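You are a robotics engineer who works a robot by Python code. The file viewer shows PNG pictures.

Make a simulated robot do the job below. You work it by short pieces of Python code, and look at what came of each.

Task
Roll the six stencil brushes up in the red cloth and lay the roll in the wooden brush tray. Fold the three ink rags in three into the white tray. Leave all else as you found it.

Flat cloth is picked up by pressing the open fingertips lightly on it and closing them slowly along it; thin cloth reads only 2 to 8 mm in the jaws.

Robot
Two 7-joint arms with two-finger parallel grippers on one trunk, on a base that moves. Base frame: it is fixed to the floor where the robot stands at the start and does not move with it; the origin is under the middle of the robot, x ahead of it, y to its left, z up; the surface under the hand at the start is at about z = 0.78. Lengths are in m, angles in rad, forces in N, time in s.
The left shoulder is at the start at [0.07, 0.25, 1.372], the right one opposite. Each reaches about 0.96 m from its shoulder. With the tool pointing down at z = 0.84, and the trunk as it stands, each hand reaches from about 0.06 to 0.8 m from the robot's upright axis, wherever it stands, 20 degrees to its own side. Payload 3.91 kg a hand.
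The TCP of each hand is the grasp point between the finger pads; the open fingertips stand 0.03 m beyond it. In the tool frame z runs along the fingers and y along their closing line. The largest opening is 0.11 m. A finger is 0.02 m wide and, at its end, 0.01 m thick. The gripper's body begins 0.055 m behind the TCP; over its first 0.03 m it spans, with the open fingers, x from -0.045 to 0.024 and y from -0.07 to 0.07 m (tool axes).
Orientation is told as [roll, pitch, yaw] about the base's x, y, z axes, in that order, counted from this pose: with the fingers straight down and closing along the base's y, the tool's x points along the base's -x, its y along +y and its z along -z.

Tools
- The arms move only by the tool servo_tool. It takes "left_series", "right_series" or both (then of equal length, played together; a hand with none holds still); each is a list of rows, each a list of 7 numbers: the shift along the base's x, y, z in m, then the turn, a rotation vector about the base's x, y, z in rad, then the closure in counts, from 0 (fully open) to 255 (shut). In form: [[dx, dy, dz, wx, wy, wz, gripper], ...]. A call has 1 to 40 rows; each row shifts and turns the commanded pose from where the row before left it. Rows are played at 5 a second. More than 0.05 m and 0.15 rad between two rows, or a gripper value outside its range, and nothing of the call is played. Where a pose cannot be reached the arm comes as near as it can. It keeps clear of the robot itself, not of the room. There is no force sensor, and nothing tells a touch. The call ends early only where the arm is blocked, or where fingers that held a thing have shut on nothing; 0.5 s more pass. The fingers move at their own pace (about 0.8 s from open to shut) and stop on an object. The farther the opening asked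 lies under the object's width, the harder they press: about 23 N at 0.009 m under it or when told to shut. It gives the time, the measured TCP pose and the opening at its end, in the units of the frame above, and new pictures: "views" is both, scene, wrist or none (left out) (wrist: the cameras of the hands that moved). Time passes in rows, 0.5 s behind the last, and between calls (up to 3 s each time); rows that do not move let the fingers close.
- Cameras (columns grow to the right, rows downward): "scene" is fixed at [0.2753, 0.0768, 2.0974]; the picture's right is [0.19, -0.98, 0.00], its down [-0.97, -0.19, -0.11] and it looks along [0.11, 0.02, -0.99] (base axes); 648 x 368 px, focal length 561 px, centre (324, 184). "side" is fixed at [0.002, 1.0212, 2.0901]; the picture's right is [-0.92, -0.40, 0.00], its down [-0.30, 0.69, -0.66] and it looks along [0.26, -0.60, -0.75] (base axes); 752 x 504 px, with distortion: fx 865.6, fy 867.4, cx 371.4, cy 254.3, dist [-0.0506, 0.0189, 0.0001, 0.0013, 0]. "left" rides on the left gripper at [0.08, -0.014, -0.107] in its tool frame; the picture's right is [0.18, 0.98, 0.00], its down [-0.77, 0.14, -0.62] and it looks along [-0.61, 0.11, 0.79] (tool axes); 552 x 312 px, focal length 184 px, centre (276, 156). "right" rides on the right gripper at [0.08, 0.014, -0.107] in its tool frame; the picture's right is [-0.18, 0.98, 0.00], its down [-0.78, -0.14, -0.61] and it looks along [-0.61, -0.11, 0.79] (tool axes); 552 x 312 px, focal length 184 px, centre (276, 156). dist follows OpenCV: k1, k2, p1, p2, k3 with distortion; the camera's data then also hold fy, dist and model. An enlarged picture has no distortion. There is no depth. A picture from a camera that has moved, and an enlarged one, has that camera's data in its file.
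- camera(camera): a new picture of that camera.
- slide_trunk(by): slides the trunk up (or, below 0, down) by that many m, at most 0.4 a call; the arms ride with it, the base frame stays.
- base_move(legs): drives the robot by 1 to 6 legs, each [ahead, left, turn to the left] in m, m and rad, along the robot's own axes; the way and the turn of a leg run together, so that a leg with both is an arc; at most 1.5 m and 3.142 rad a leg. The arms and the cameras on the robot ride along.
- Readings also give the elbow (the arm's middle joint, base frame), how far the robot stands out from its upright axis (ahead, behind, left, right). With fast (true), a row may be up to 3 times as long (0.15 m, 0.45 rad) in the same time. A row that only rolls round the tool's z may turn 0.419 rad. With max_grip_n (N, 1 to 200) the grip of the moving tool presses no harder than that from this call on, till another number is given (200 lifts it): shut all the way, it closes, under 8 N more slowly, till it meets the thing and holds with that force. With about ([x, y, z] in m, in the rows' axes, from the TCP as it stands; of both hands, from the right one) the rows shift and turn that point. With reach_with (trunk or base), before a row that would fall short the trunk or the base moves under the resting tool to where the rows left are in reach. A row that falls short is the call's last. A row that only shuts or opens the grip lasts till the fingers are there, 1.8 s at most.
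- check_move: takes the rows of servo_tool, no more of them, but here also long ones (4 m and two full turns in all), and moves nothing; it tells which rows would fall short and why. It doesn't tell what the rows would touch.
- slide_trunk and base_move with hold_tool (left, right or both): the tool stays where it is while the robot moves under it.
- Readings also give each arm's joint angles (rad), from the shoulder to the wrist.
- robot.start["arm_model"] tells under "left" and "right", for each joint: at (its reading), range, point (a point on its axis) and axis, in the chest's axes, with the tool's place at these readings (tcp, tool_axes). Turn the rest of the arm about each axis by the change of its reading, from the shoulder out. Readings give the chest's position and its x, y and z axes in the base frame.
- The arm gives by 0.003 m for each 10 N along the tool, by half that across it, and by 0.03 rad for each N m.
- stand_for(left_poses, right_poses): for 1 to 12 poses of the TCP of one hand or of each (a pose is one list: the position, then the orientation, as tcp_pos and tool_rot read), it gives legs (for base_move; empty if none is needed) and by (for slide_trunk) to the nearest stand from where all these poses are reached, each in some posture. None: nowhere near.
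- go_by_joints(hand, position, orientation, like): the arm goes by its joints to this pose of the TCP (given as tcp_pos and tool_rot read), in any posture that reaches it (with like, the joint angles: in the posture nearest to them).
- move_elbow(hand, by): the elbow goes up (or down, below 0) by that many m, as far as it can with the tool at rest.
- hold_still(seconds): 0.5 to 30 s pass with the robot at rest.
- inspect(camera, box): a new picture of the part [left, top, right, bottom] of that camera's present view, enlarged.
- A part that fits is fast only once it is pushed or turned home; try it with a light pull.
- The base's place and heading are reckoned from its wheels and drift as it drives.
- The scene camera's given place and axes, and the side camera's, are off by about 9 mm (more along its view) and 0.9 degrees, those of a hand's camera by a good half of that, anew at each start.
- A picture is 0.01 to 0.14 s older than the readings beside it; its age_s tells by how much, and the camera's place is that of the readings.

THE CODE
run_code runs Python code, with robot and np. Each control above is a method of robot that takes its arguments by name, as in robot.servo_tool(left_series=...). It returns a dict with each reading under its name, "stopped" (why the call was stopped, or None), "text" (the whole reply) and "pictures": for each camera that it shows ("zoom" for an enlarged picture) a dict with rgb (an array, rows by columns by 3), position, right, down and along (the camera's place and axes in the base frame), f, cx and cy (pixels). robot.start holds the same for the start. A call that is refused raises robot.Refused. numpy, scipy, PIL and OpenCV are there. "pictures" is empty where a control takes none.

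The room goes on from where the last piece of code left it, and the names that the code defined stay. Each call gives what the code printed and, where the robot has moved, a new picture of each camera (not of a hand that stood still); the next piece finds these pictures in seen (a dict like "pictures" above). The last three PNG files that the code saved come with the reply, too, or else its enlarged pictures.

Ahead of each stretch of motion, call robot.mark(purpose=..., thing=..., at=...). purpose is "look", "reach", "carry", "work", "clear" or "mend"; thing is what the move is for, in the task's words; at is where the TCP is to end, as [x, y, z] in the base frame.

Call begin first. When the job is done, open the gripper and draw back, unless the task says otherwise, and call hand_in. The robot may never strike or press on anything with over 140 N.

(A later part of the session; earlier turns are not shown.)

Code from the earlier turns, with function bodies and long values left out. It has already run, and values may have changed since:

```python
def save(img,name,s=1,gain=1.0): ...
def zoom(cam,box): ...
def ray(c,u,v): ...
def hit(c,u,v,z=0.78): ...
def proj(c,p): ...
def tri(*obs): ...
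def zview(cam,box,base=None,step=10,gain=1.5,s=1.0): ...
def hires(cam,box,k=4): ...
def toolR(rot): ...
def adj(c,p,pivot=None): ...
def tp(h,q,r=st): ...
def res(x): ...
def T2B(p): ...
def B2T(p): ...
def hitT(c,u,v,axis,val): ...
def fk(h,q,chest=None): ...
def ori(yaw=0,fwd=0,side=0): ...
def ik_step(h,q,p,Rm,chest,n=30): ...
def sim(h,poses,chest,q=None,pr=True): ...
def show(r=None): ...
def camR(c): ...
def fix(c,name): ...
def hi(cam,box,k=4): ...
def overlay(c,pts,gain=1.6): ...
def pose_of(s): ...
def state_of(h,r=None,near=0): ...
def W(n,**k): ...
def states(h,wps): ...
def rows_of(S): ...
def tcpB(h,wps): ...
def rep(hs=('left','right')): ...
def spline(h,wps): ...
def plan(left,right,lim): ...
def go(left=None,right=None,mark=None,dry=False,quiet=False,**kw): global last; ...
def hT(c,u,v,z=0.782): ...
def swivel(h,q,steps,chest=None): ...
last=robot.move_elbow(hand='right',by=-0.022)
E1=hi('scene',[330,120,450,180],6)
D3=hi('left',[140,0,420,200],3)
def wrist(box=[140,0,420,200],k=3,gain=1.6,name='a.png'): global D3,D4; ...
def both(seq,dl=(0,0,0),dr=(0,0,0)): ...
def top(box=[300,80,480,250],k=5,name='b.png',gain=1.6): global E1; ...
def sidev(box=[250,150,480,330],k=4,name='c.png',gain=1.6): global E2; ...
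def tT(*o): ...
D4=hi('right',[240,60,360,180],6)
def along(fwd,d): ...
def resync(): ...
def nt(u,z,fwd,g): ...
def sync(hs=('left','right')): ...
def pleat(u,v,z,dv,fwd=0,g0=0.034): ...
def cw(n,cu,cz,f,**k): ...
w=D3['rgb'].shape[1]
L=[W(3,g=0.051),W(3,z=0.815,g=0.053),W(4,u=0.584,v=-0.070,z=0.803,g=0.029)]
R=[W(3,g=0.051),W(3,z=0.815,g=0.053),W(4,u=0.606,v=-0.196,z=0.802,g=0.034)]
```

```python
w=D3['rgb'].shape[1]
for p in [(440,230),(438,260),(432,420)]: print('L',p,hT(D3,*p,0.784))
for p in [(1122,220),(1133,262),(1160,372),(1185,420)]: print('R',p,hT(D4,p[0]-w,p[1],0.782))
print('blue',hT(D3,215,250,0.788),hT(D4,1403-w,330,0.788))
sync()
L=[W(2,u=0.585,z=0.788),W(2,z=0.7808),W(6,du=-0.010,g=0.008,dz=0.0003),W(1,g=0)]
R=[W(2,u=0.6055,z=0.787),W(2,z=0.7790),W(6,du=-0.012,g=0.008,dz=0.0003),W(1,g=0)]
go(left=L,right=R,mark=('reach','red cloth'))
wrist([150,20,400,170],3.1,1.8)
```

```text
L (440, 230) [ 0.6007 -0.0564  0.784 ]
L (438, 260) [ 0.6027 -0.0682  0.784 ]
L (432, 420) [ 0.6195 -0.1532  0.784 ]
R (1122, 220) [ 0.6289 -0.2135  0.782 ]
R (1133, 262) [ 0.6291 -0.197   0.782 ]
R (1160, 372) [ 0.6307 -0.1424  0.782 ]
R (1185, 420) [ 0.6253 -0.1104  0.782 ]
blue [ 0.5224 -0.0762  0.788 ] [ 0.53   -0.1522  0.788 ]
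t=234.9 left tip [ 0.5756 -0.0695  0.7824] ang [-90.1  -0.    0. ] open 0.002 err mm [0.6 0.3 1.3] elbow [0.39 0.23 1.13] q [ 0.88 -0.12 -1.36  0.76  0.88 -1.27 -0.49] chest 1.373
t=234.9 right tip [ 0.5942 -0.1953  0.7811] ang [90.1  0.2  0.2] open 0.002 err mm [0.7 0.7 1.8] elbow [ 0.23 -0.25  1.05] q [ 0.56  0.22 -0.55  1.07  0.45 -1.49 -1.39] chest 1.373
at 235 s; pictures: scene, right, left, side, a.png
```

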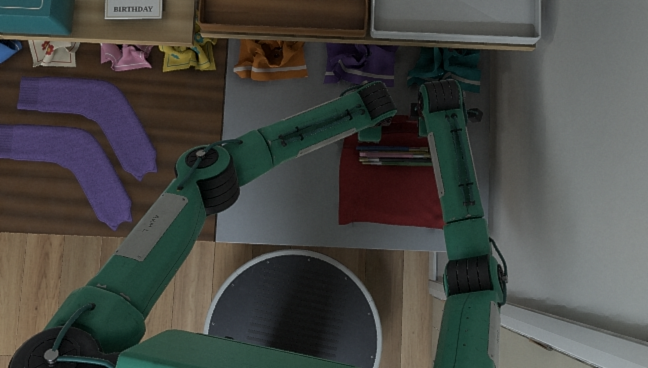

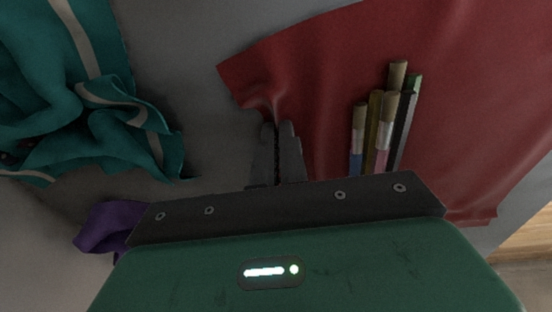

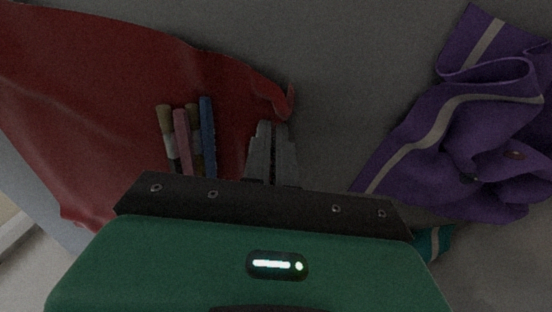

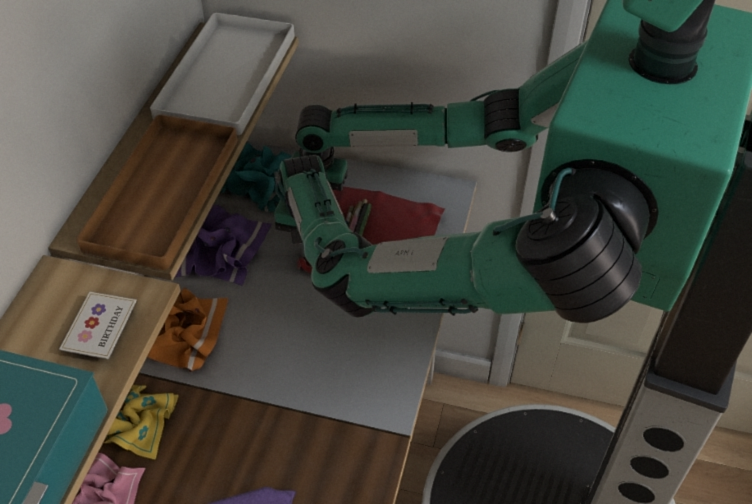

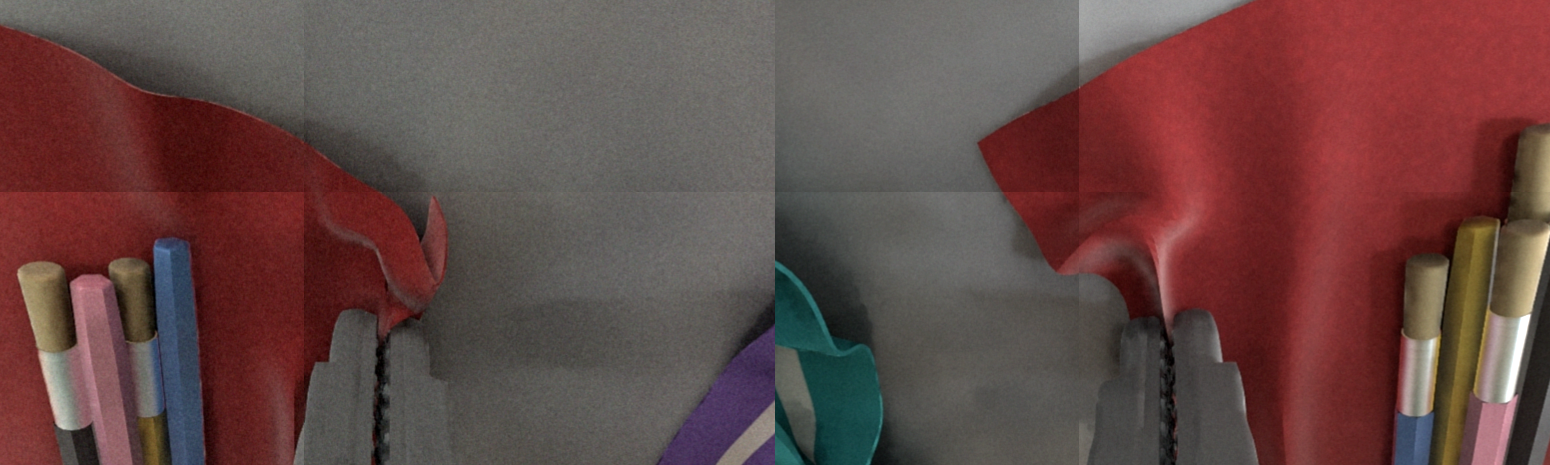

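```python
bl,br=0.5224,0.530
L=[W(2,u=bl+0.049,z=0.798,fwd=4),W(2,u=bl+0.032,z=0.819,fwd=17),W(3,u=bl+0.004,z=0.828,fwd=33),W(3,u=bl-0.022,z=0.819,fwd=46)]
R=[W(2,u=br+0.057,z=0.799,fwd=4),W(2,u=br+0.038,z=0.824,fwd=17),W(3,u=br+0.005,z=0.834,fwd=33),W(3,u=br-0.027,z=0.821,fwd=46)]
go(left=L,right=R,mark=('work','red cloth'))
wrist([150,20,400,190],3.1,1.8);top([320,110,480,220],6);sidev([290,180,410,300],6)
```

```text
CHECK: 10 rows every row is in reach {'left': (array([ 0.79, -0.01, -1.76,  1.34,  0.02, -1.47,  0.3 ]), np.float64(0.0), np.float64(0.236)), 'right': (array([-0.06,  0.43, -0.43,  1.78,  0.05, -0.78, -1.13]), np.float64(0.0), np.float64(-0.307))}
Traceback (most recent call last):
  File "code96", line 4, in <module>
    go(left=L,right=R,mark=('work','red cloth'))
    ~~^^^^^^^^^^^^^^^^^^^^^^^^^^^^^^^^^^^^^^^^^^
  File "code18", line 48, in go
    raise RuntimeError('not played')
RuntimeError: not played
at 235 s; pictures: scene, side
```

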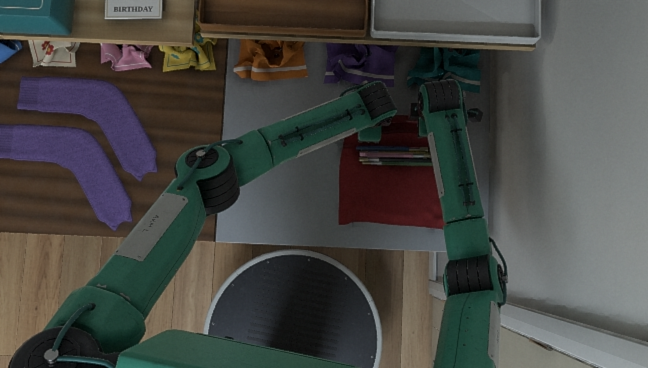

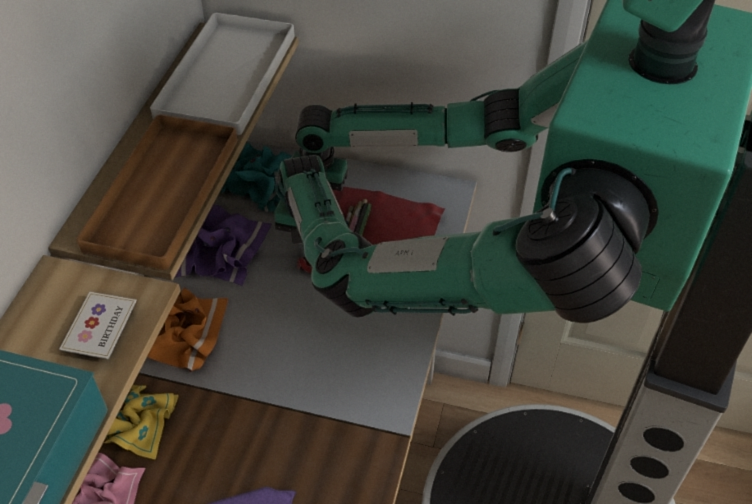

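```python
robot.mark(purpose='work',thing='red cloth',at=[round(float(x),4) for x in last['right_tcp_pos']])
last=robot.move_elbow(hand='right',by=-0.02);rep(['right'])
go(left=L,right=R,mark=('work','red cloth'))
wrist([150,20,400,190],3.1,1.8);top([320,110,480,220],6);sidev([290,180,410,300],6)
```

```text
t=235.8 right tip [ 0.5947 -0.1953  0.7814] ang [90.1  0.3  0.3] open 0.002 err mm [1.2 0.7 2.1] elbow [ 0.22 -0.2   1.03] q [ 0.5   0.07 -0.25  1.07  0.18 -1.54 -1.56] chest 1.3729
t=238.3 left tip [ 0.5004 -0.0693  0.8198] ang [-90.  46.  -0.] open 0.0022 err mm [0.  0.5 0.8] elbow [0.38 0.28 1.09] q [ 0.79 -0.01 -1.76  1.36  0.02 -1.48  0.3 ] chest 1.3722
t=238.3 right tip [ 0.5036 -0.1961  0.8214] ang [89.7 46.  -0.1] open 0.002 err mm [ 0.6 -0.1  0.4] elbow [-0.03 -0.2   0.98] q [-0.14  0.18 -0.17  1.78  0.12 -0.81 -1.52] chest 1.3722
at 241 s; pictures: scene, right, left, side, a.png, b.png, c.png
```

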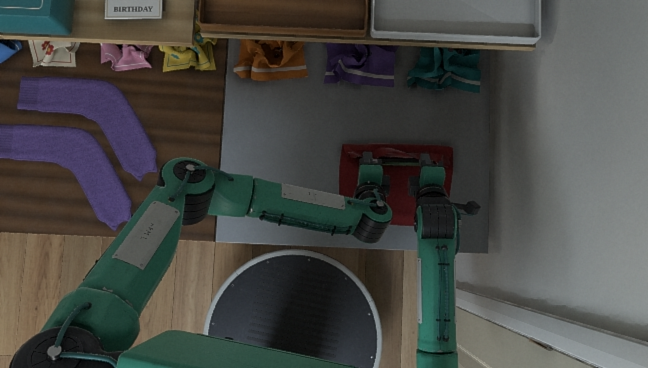

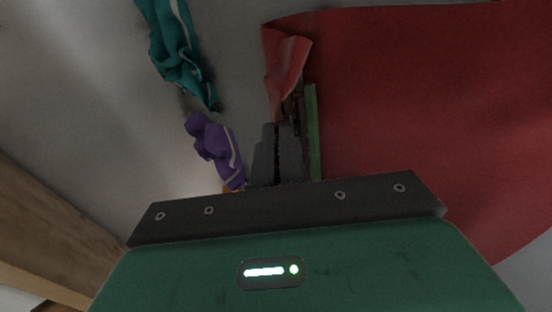

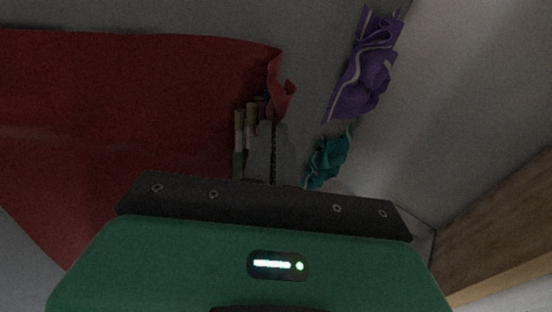

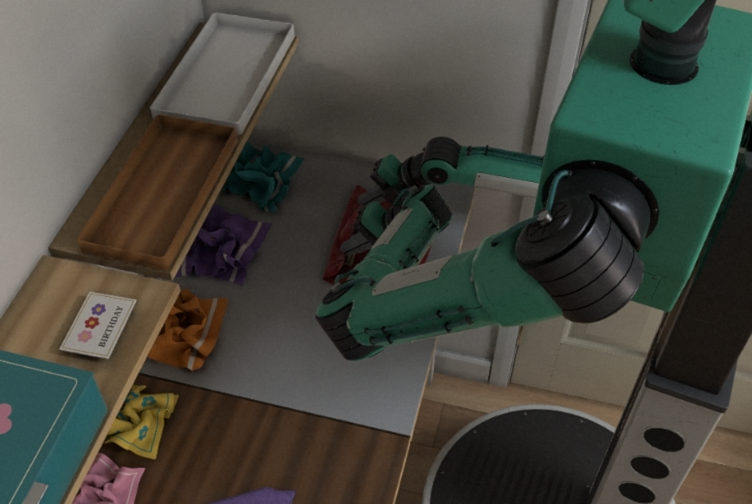

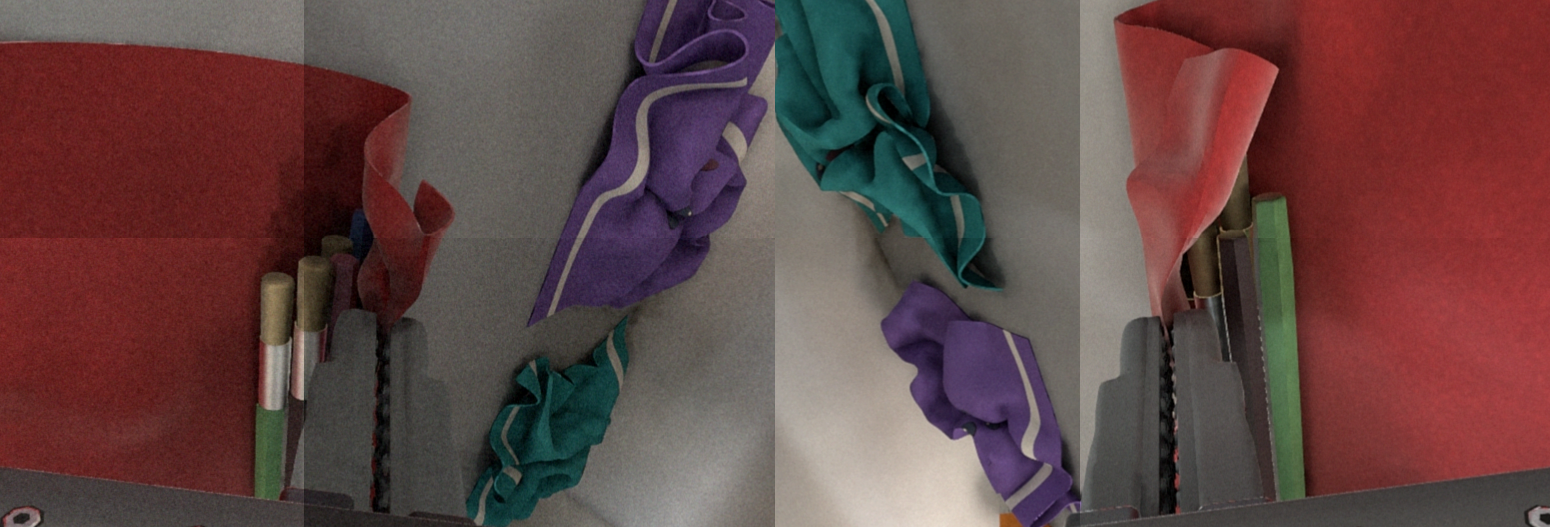

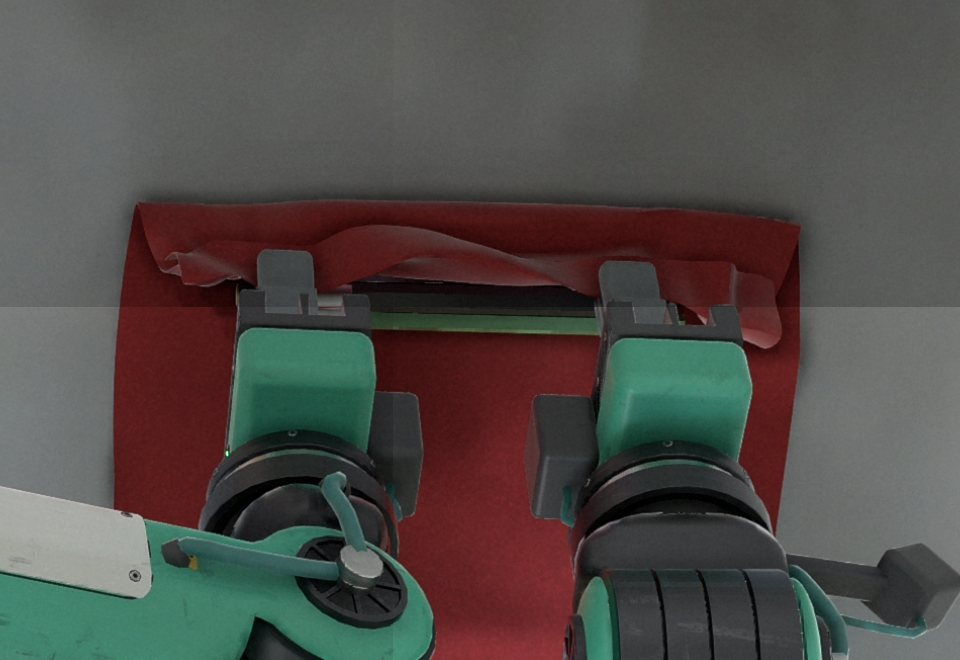

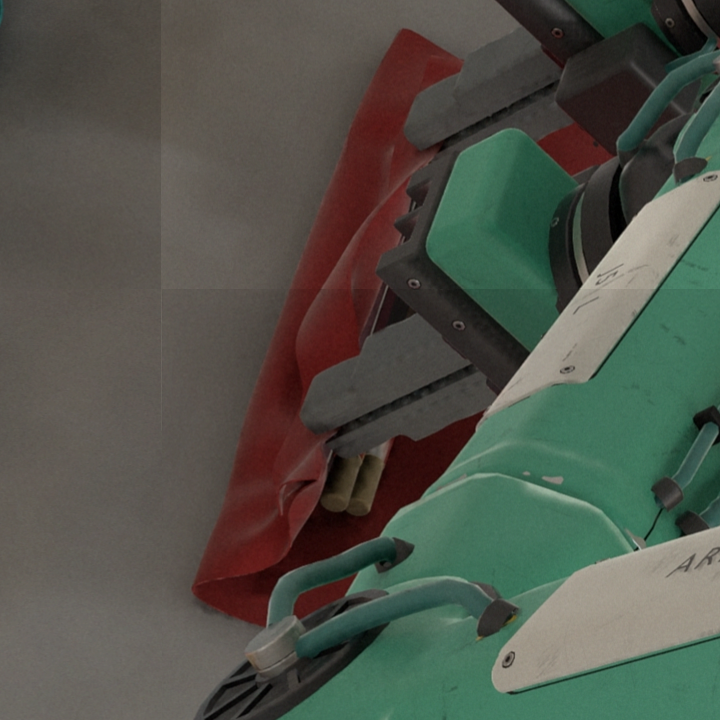

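```python
for p in [(137,203),(300,201),(480,203),(640,209),(800,226)]: print('fold',p,hT(E1,*p,0.787))
print('green',hT(E1,380,321,0.788),hT(E1,590,325,0.788),'black',hT(E1,380,303,0.798),hT(E1,590,306,0.798))
print('flap front',hT(E1,370,278,0.806),hT(E1,480,280,0.806),hT(E1,590,290,0.806),hT(E1,765,347,0.8),hT(E1,210,285,0.8))
```

```text
fold (137, 203) [ 0.5332 -0.0105  0.787 ]
fold (300, 201) [ 0.5364 -0.0747  0.787 ]
fold (480, 203) [ 0.5382 -0.1457  0.787 ]
fold (640, 209) [ 0.5381 -0.2088  0.787 ]
fold (800, 226) [ 0.5336 -0.2718  0.787 ]
green [ 0.4895 -0.1073  0.788 ] [ 0.4909 -0.1897  0.788 ] black [ 0.4949 -0.1062  0.798 ] [ 0.4968 -0.1879  0.798 ]
flap front [ 0.5033 -0.1013  0.806 ] [ 0.5041 -0.1439  0.806 ] [ 0.5017 -0.1865  0.806 ] [ 0.4828 -0.2558  0.8   ] [ 0.4993 -0.0397  0.8   ]
at 241 s; pictures: none, as the robot has not moved
```

```python
L=[W(2,u=0.490,z=0.811,fwd=50),W(2,u=0.4835,z=0.802,fwd=53)]
R=[W(2,u=0.493,z=0.812,fwd=50),W(2,u=0.486,z=0.801,fwd=53)]
go(left=L,right=R,mark=('work','red cloth'))
wrist([150,20,400,190],3.1,1.8);top([320,110,480,220],6);sidev([290,180,410,300],6)
```

```text
t=241.7 left tip [ 0.484  -0.0695  0.8022] ang [-90.1  52.9   0.1] open 0.0022 err mm [0.5 0.3 0.2] elbow [0.36 0.27 1.07] q [ 0.74 -0.04 -1.83  1.3  -0.12 -1.51  0.39] chest 1.3722
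t=241.7 right tip [ 0.4862 -0.1956  0.8007] ang [89.6 52.8 -0. ] open 0.002 err mm [ 0.2  0.4 -0.3] elbow [-0.06 -0.2   0.98] q [-0.22  0.18 -0.16  1.74  0.11 -0.57 -1.52] chest 1.3722
at 242 s; pictures: scene, right, left, side, a.png, b.png, c.png
```

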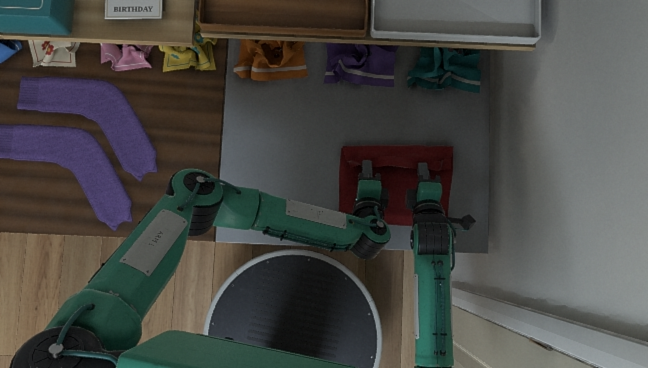

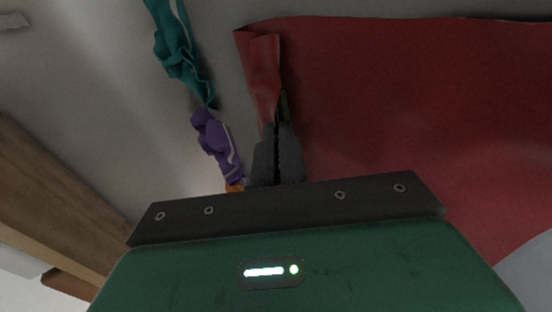

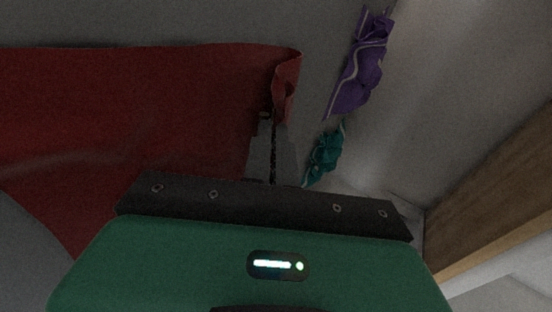

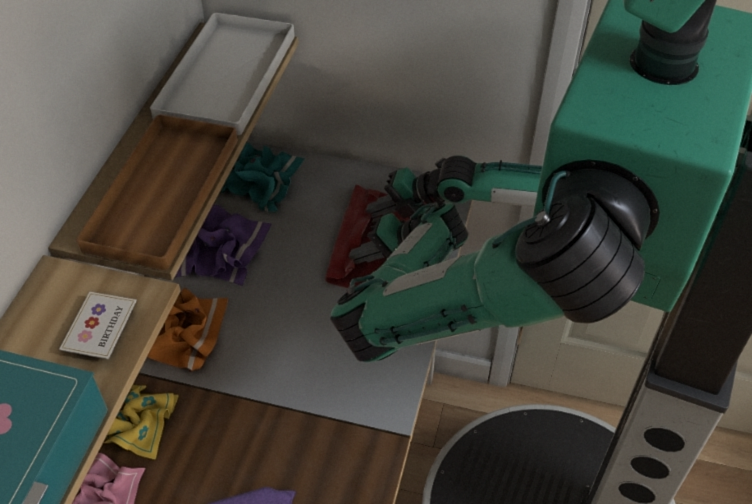

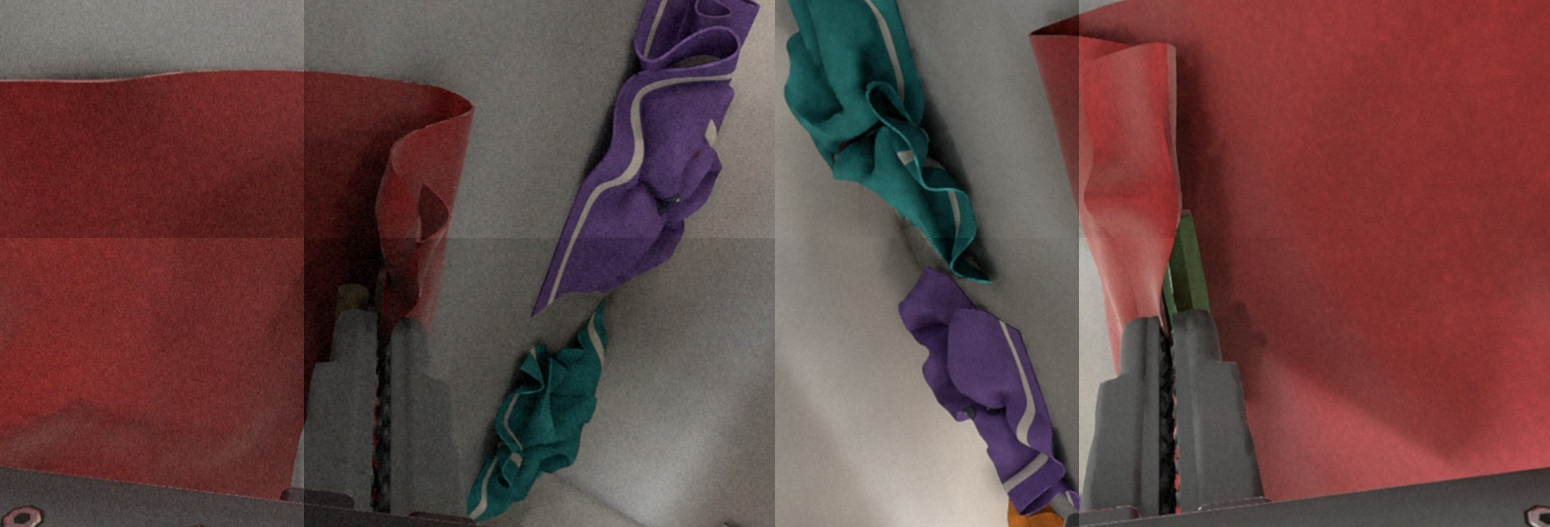

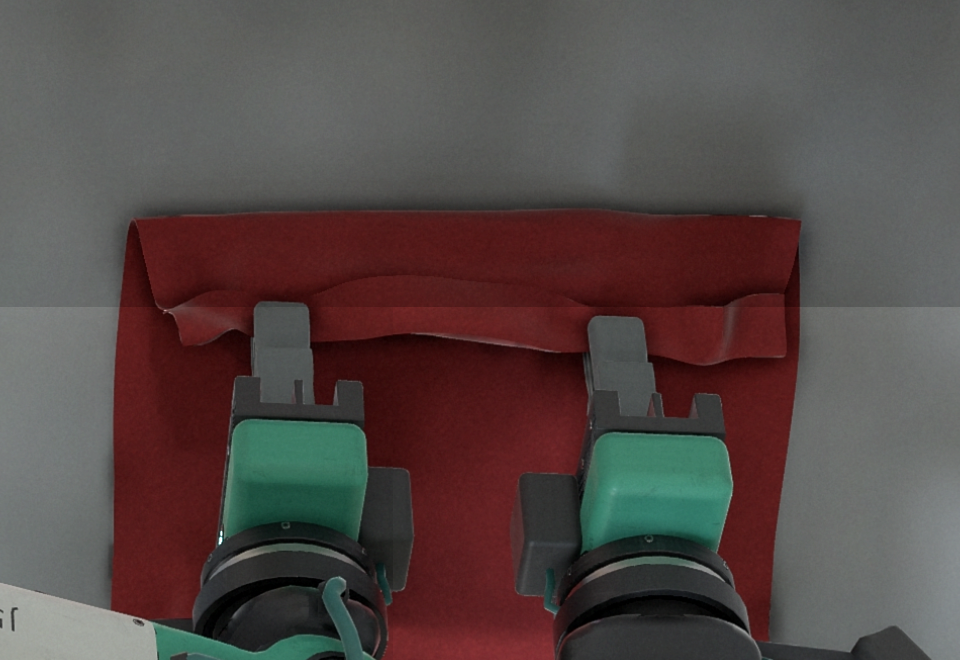

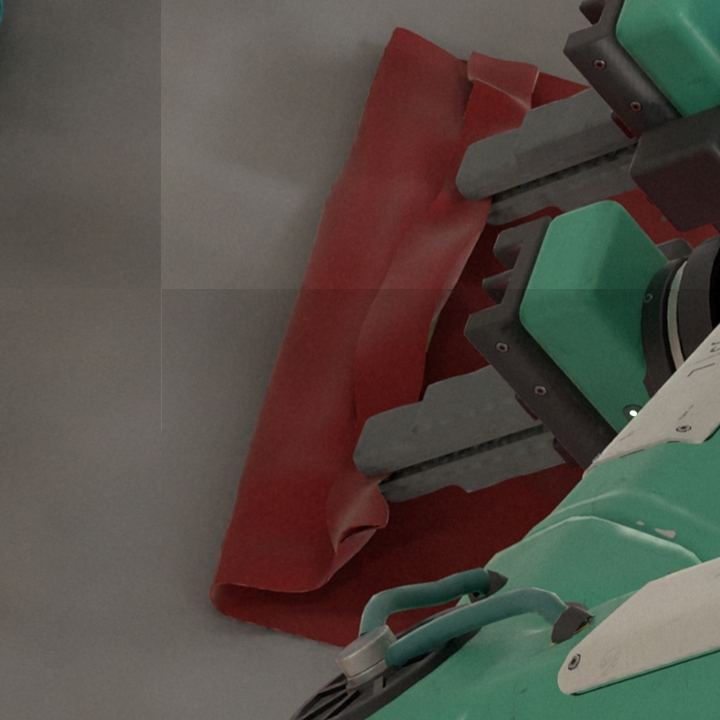

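```python
L=[W(3,g=0.020),W(2,du=-0.02,dz=0.014,g=0.024),W(7,u=0.376,v=-0.066,z=0.815,fwd=7,g=0.032),W(2,u=0.369,z=0.802,fwd=0)]
R=[W(3,g=0.020),W(2,du=-0.02,dz=0.014,g=0.024),W(7,u=0.374,v=-0.196,z=0.815,fwd=7,g=0.032),W(2,u=0.367,z=0.802,fwd=0)]
go(left=L,right=R,mark=('reach','red cloth'))
wrist([90,10,460,190],2.15,1.8);top([320,110,480,240],6);sidev([290,170,460,310],5)
```

```text
t=246.0 left tip [ 0.3689 -0.0656  0.8026] ang [-89.9  -0.2  -0. ] open 0.0312 err mm [-0.1  0.4  0.6] elbow [0.35 0.3  1.06] q [ 0.68  0.04 -1.47  1.45  0.68 -1.51 -0.01] chest 1.3724
t=246.0 right tip [ 0.3672 -0.1957  0.8018] ang [90.1 -0.1 -0. ] open 0.032 err mm [ 0.2  0.3 -0.2] elbow [-0.   -0.22  0.98] q [-0.07  0.22 -0.2   1.86  0.2  -1.74 -1.48] chest 1.3724
at 246 s; pictures: scene, right, left, side, a.png, b.png, c.png
```

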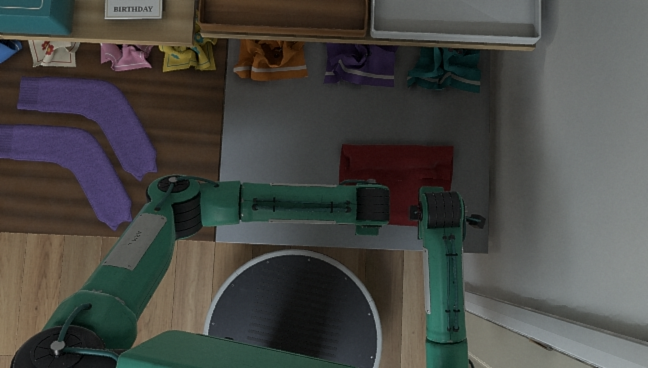

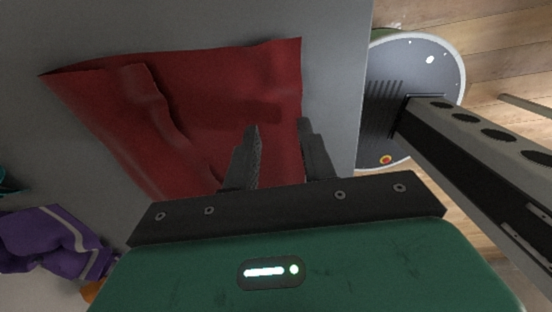

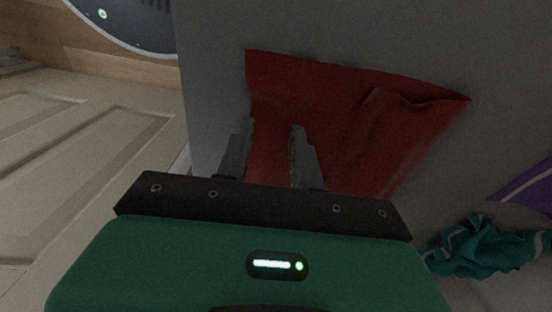

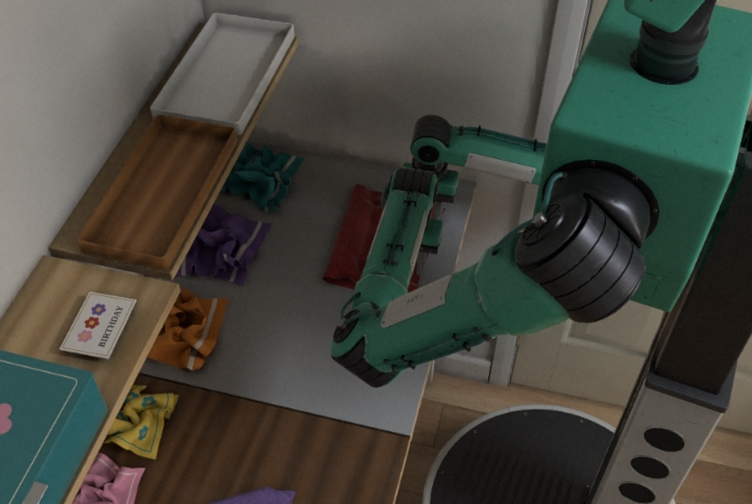

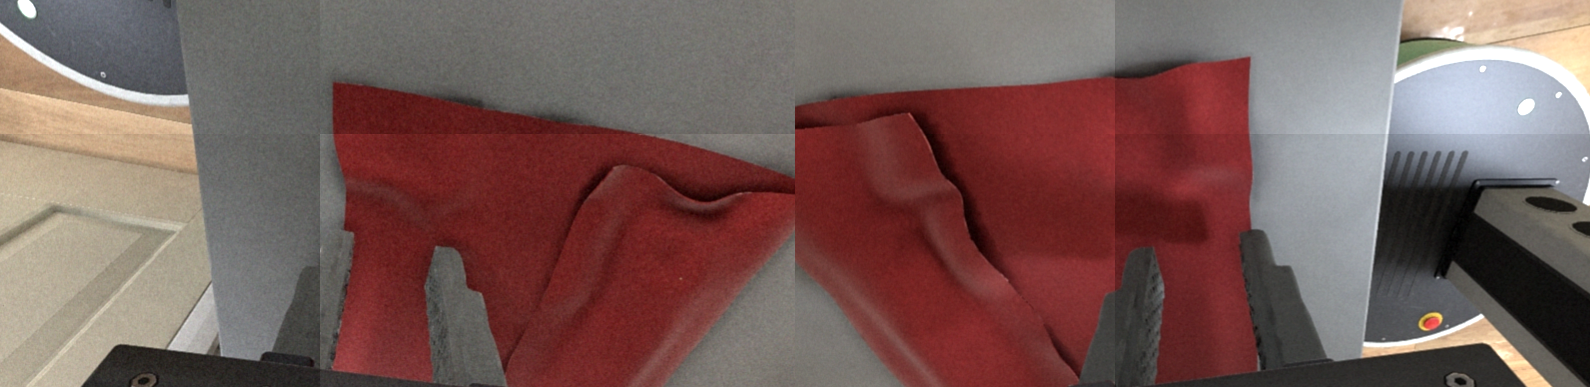

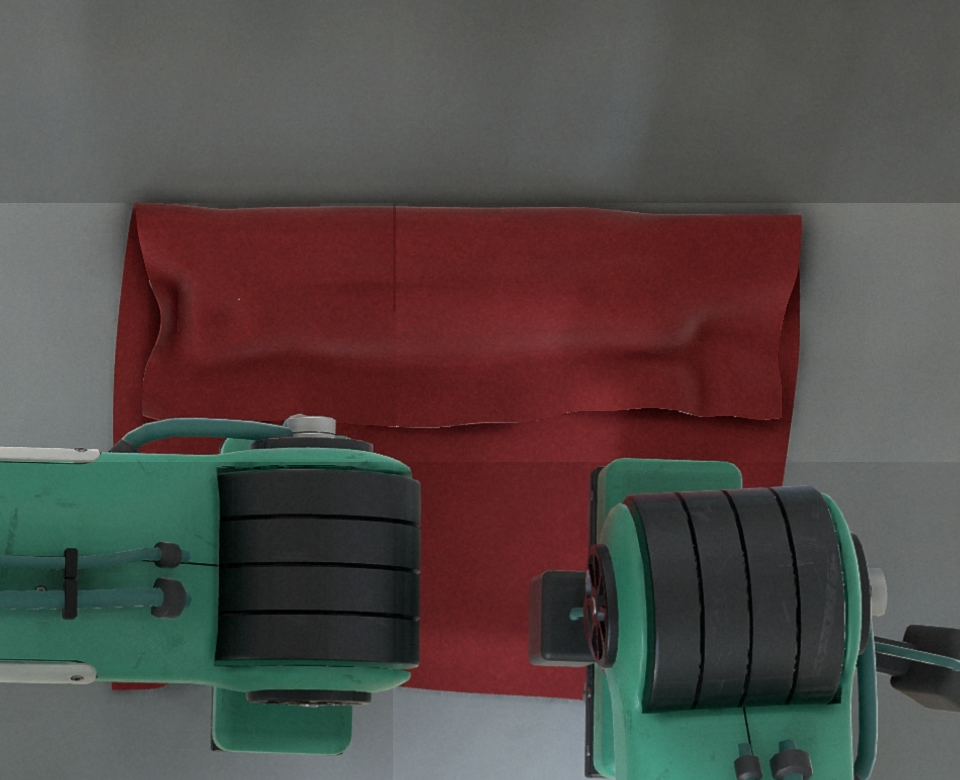

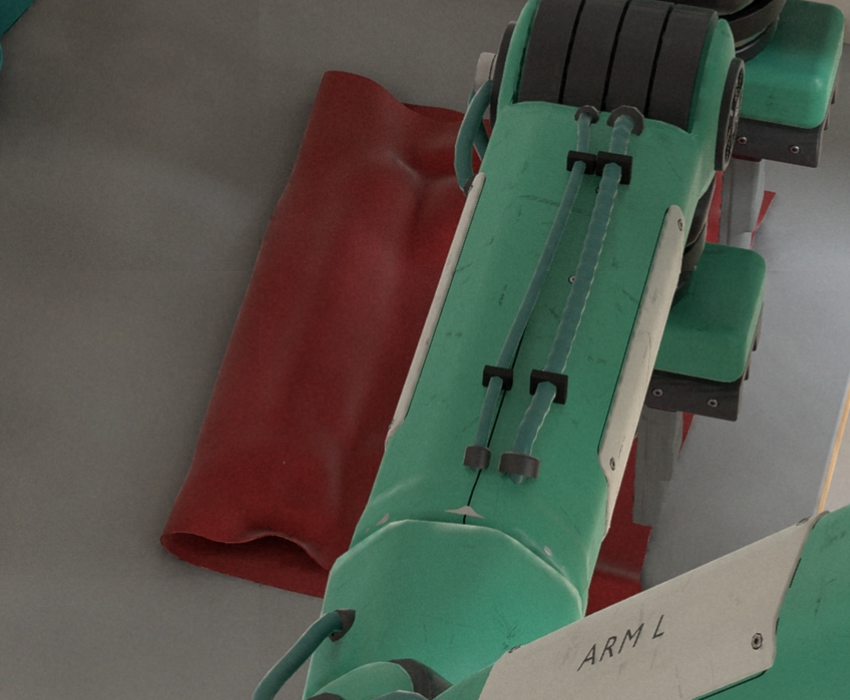

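```python
w=D3['rgb'].shape[1]
eL=[hT(D3,*p,0.783) for p in [(345,190),(345,228),(336,360)]];print(eL)
eR=[hT(D4,p[0]-w,p[1],0.782) for p in [(1252,180),(1250,226),(1257,360)]];print(eR)
print('flap edge',[np.round(hT(E1,*p,0.785),3) for p in [(145,415),(400,427),(640,409),(780,418)]],'rear',[np.round(hT(E1,*p,0.788),3) for p in [(137,204),(400,207),(800,216)]])
sync()
ul=eL[1][0]+0.005+0.0156;ur=eR[1][0]+0.005+0.016;print(ul,ur)
L=[W(2,u=ul,z=0.787),W(2,z=0.7803),W(6,du=0.012,g=0.008,dz=0.0003),W(1,g=0)]
R=[W(2,u=ur,z=0.787),W(2,z=0.7790),W(6,du=0.012,g=0.008,dz=0.0003),W(1,g=0)]
go(left=L,right=R,mark=('reach','red cloth'))
wrist([150,20,400,170],3.1,1.8)
```

```text
[array([ 0.3469, -0.0482,  0.783 ]), array([ 0.3485, -0.065 ,  0.783 ]), array([ 0.3509, -0.1466,  0.783 ])]
[array([ 0.3434, -0.2167,  0.782 ]), array([ 0.346 , -0.1972,  0.782 ]), array([ 0.3496, -0.117 ,  0.782 ])]
flap edge [array([ 0.449, -0.017,  0.785]), array([ 0.448, -0.116,  0.785]), array([ 0.459, -0.21 ,  0.785]), array([ 0.457, -0.265,  0.785])] rear [array([ 0.533, -0.011,  0.788]), array([ 0.535, -0.114,  0.788]), array([ 0.537, -0.272,  0.788])]
0.3690645634998635 0.36697955878075805
t=250.4 left tip [ 0.3804 -0.066   0.7834] ang [-89.8  -0.3  -0.2] open 0.002 err mm [-0.7 -0.4  2.8] elbow [0.35 0.3  1.06] q [ 0.67  0.03 -1.46  1.38  0.68 -1.46 -0.05] chest 1.3724
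t=250.4 right tip [ 0.3789 -0.1949  0.7815] ang [90.1 -0.2  0.1] open 0.002 err mm [-0.1  0.7  2.2] elbow [ 0.01 -0.22  0.98] q [-0.04  0.2  -0.21  1.77  0.19 -1.69 -1.5 ] chest 1.3724
at 250 s; pictures: scene, right, left, side, a.png
```

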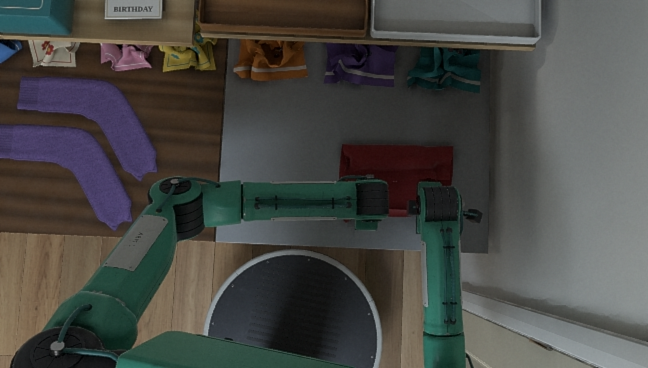

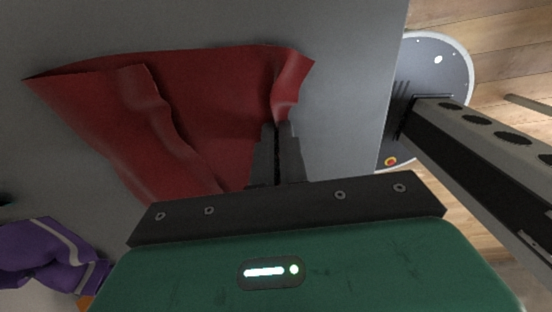

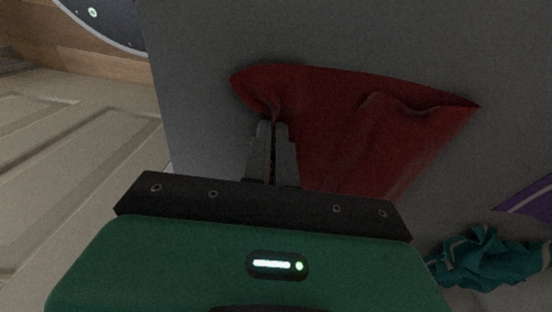

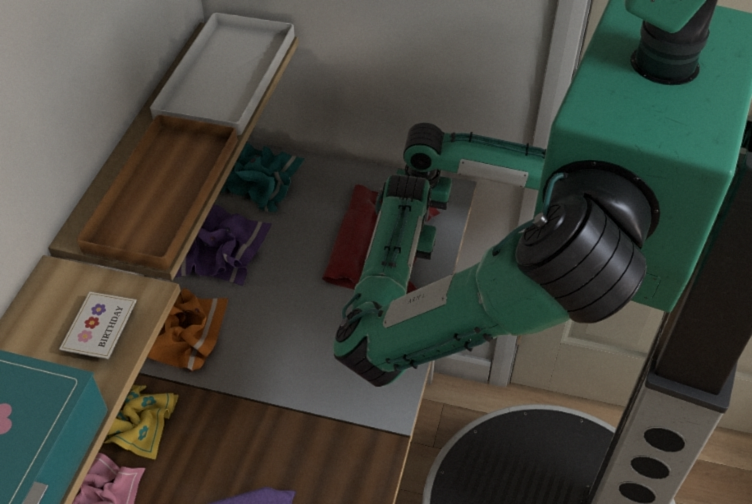

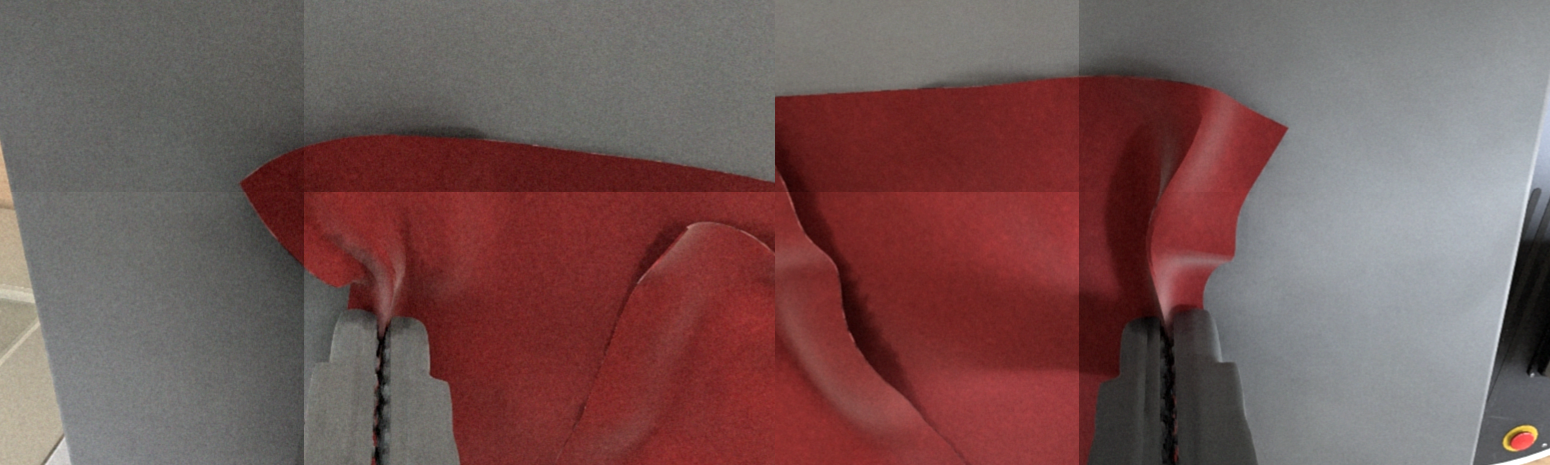

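```python
L=[W(2,u=0.386,z=0.808),W(3,u=0.414,z=0.851,fwd=-3),W(4,u=0.478,z=0.879,fwd=-8),W(2,u=0.503,z=0.875,fwd=-10)]
R=[W(2,u=0.385,z=0.809),W(3,u=0.415,z=0.856,fwd=-3),W(4,u=0.4845,z=0.886,fwd=-8),W(2,u=0.511,z=0.882,fwd=-10)]
go(left=L,right=R,mark=('work','red cloth'))
wrist([150,20,400,190],3.1,1.8);top([320,110,480,220],6);sidev([290,180,410,300],6)
```

```text
t=253.1 left tip [ 0.5036 -0.0657  0.875 ] ang [-90.1  -9.7  -0.1] open 0.002 err mm [ 0.6 -0.1  0. ] elbow [0.41 0.28 1.12] q [ 0.88  0.   -1.27  1.18  0.98 -1.59 -0.32] chest 1.3717
t=253.1 right tip [ 0.5114 -0.1956  0.8824] ang [90.1 -9.9 -0. ] open 0.002 err mm [0.4 0.1 0.4] elbow [ 0.19 -0.25  1.02] q [ 0.44  0.2  -0.34  1.49  0.36 -2.   -1.4 ] chest 1.3717
at 253 s; pictures: scene, right, left, side, a.png, b.png, c.png
```

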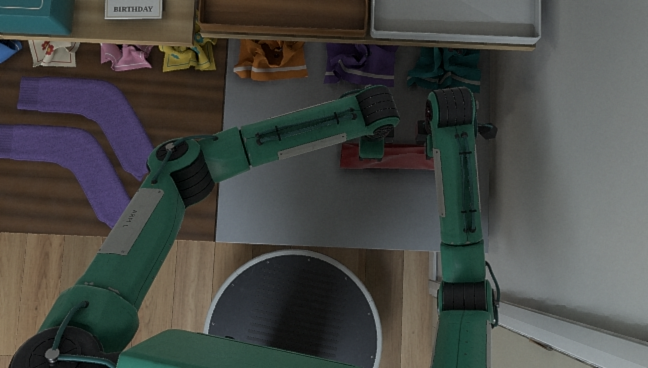

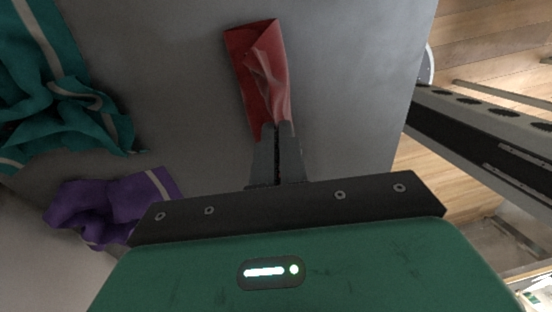

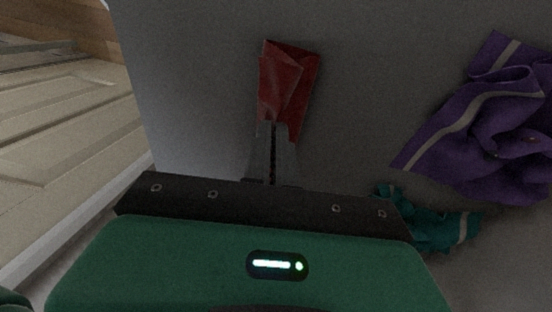

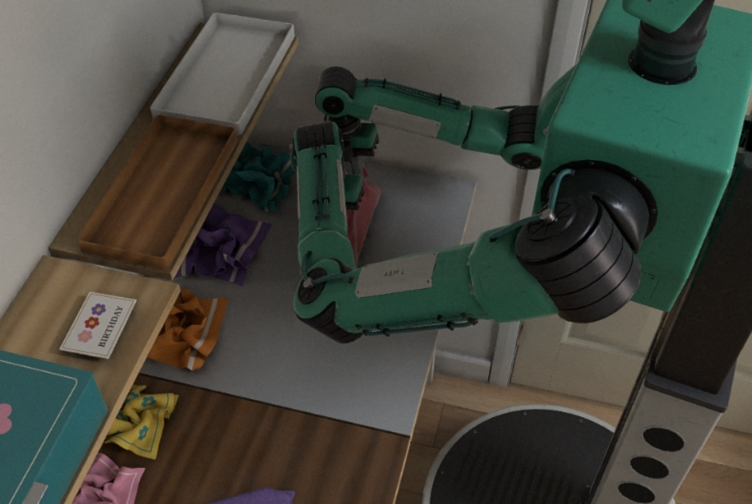

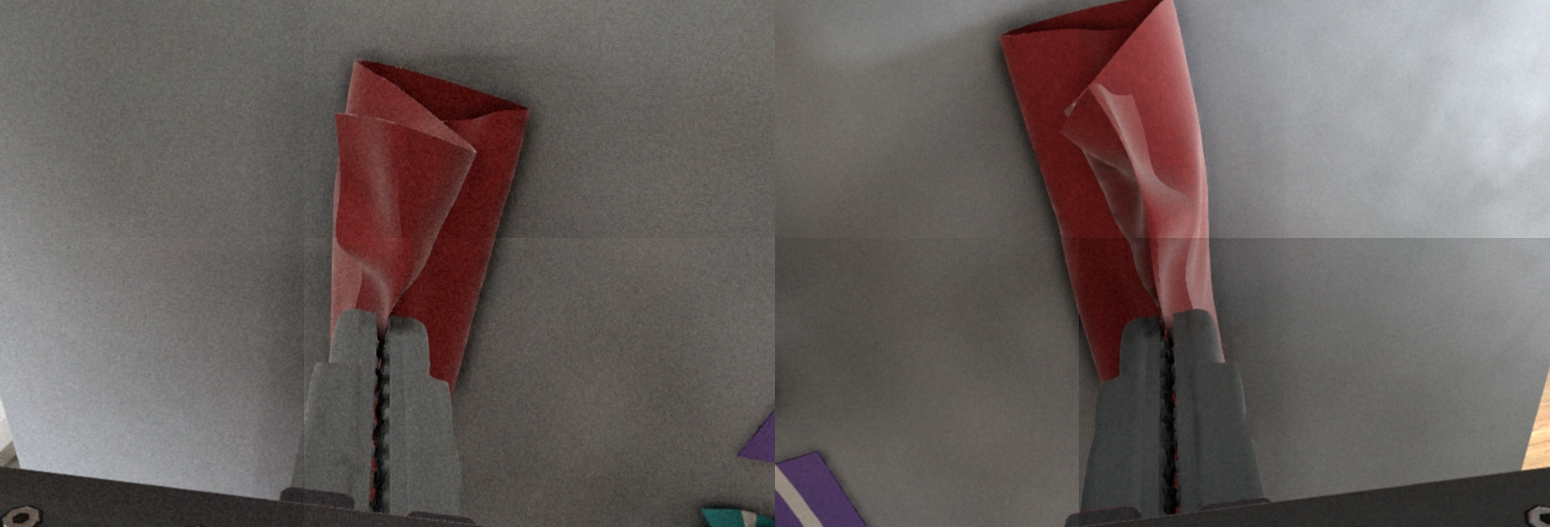

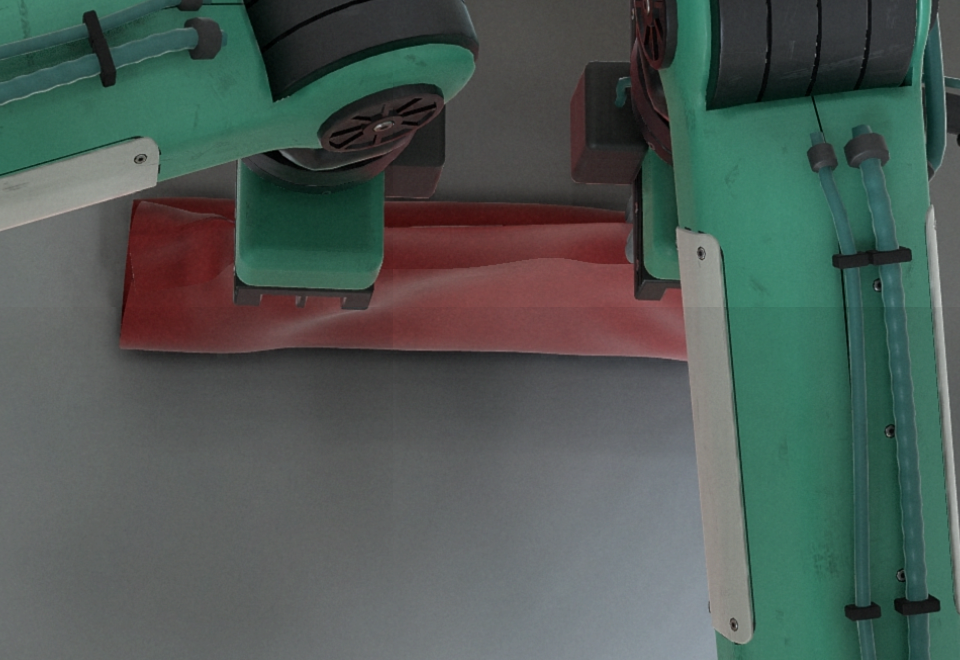

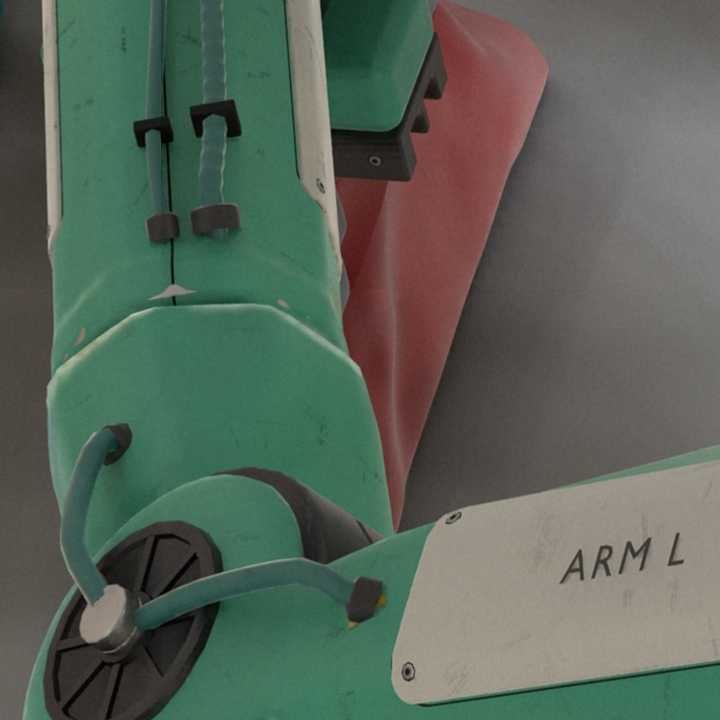

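```python
print([j['range'] for j in robot.start['arm_model']['right']['joints']] if 'joints' in robot.start['arm_model']['right'] else robot.start['arm_model']['right'].keys())
L=[W(2,u=0.526,z=0.862,fwd=-11),W(2,u=0.546,z=0.839,fwd=-13),W(2,u=0.555,z=0.812,fwd=-15),W(2,u=0.553,z=0.795,fwd=-16)]
R=[W(2,u=0.537,z=0.868,fwd=-11),W(2,u=0.559,z=0.843,fwd=-13),W(2,u=0.569,z=0.813,fwd=-15),W(2,u=0.567,z=0.794,fwd=-16)]
go(left=L,right=R,mark=('work','red cloth'))
wrist([150,0,400,190],3.1,1.8);top([320,110,480,220],6);sidev([290,180,410,300],6)
```

```text
dict_keys(['at', 'range', 'point', 'axis', 'slides', 'tcp', 'tool_axes'])
t=255.4 left tip [ 0.5538 -0.0664  0.7942] ang [-90.1 -15.7  -0.1] open 0.002 err mm [ 0.8 -0.8 -0.8] elbow [0.39 0.21 1.13] q [ 0.9  -0.18 -1.22  0.59  1.04 -1.42 -0.68] chest 1.3717
t=255.4 right tip [ 0.5681 -0.1955  0.7939] ang [ 90.2 -16.    0.1] open 0.002 err mm [ 1.1  0.2 -0.1] elbow [ 0.26 -0.22  1.06] q [ 0.63  0.11 -0.4   0.92  0.34 -1.76 -1.49] chest 1.3717
at 258 s; pictures: scene, right, left, side, a.png, b.png, c.png
```

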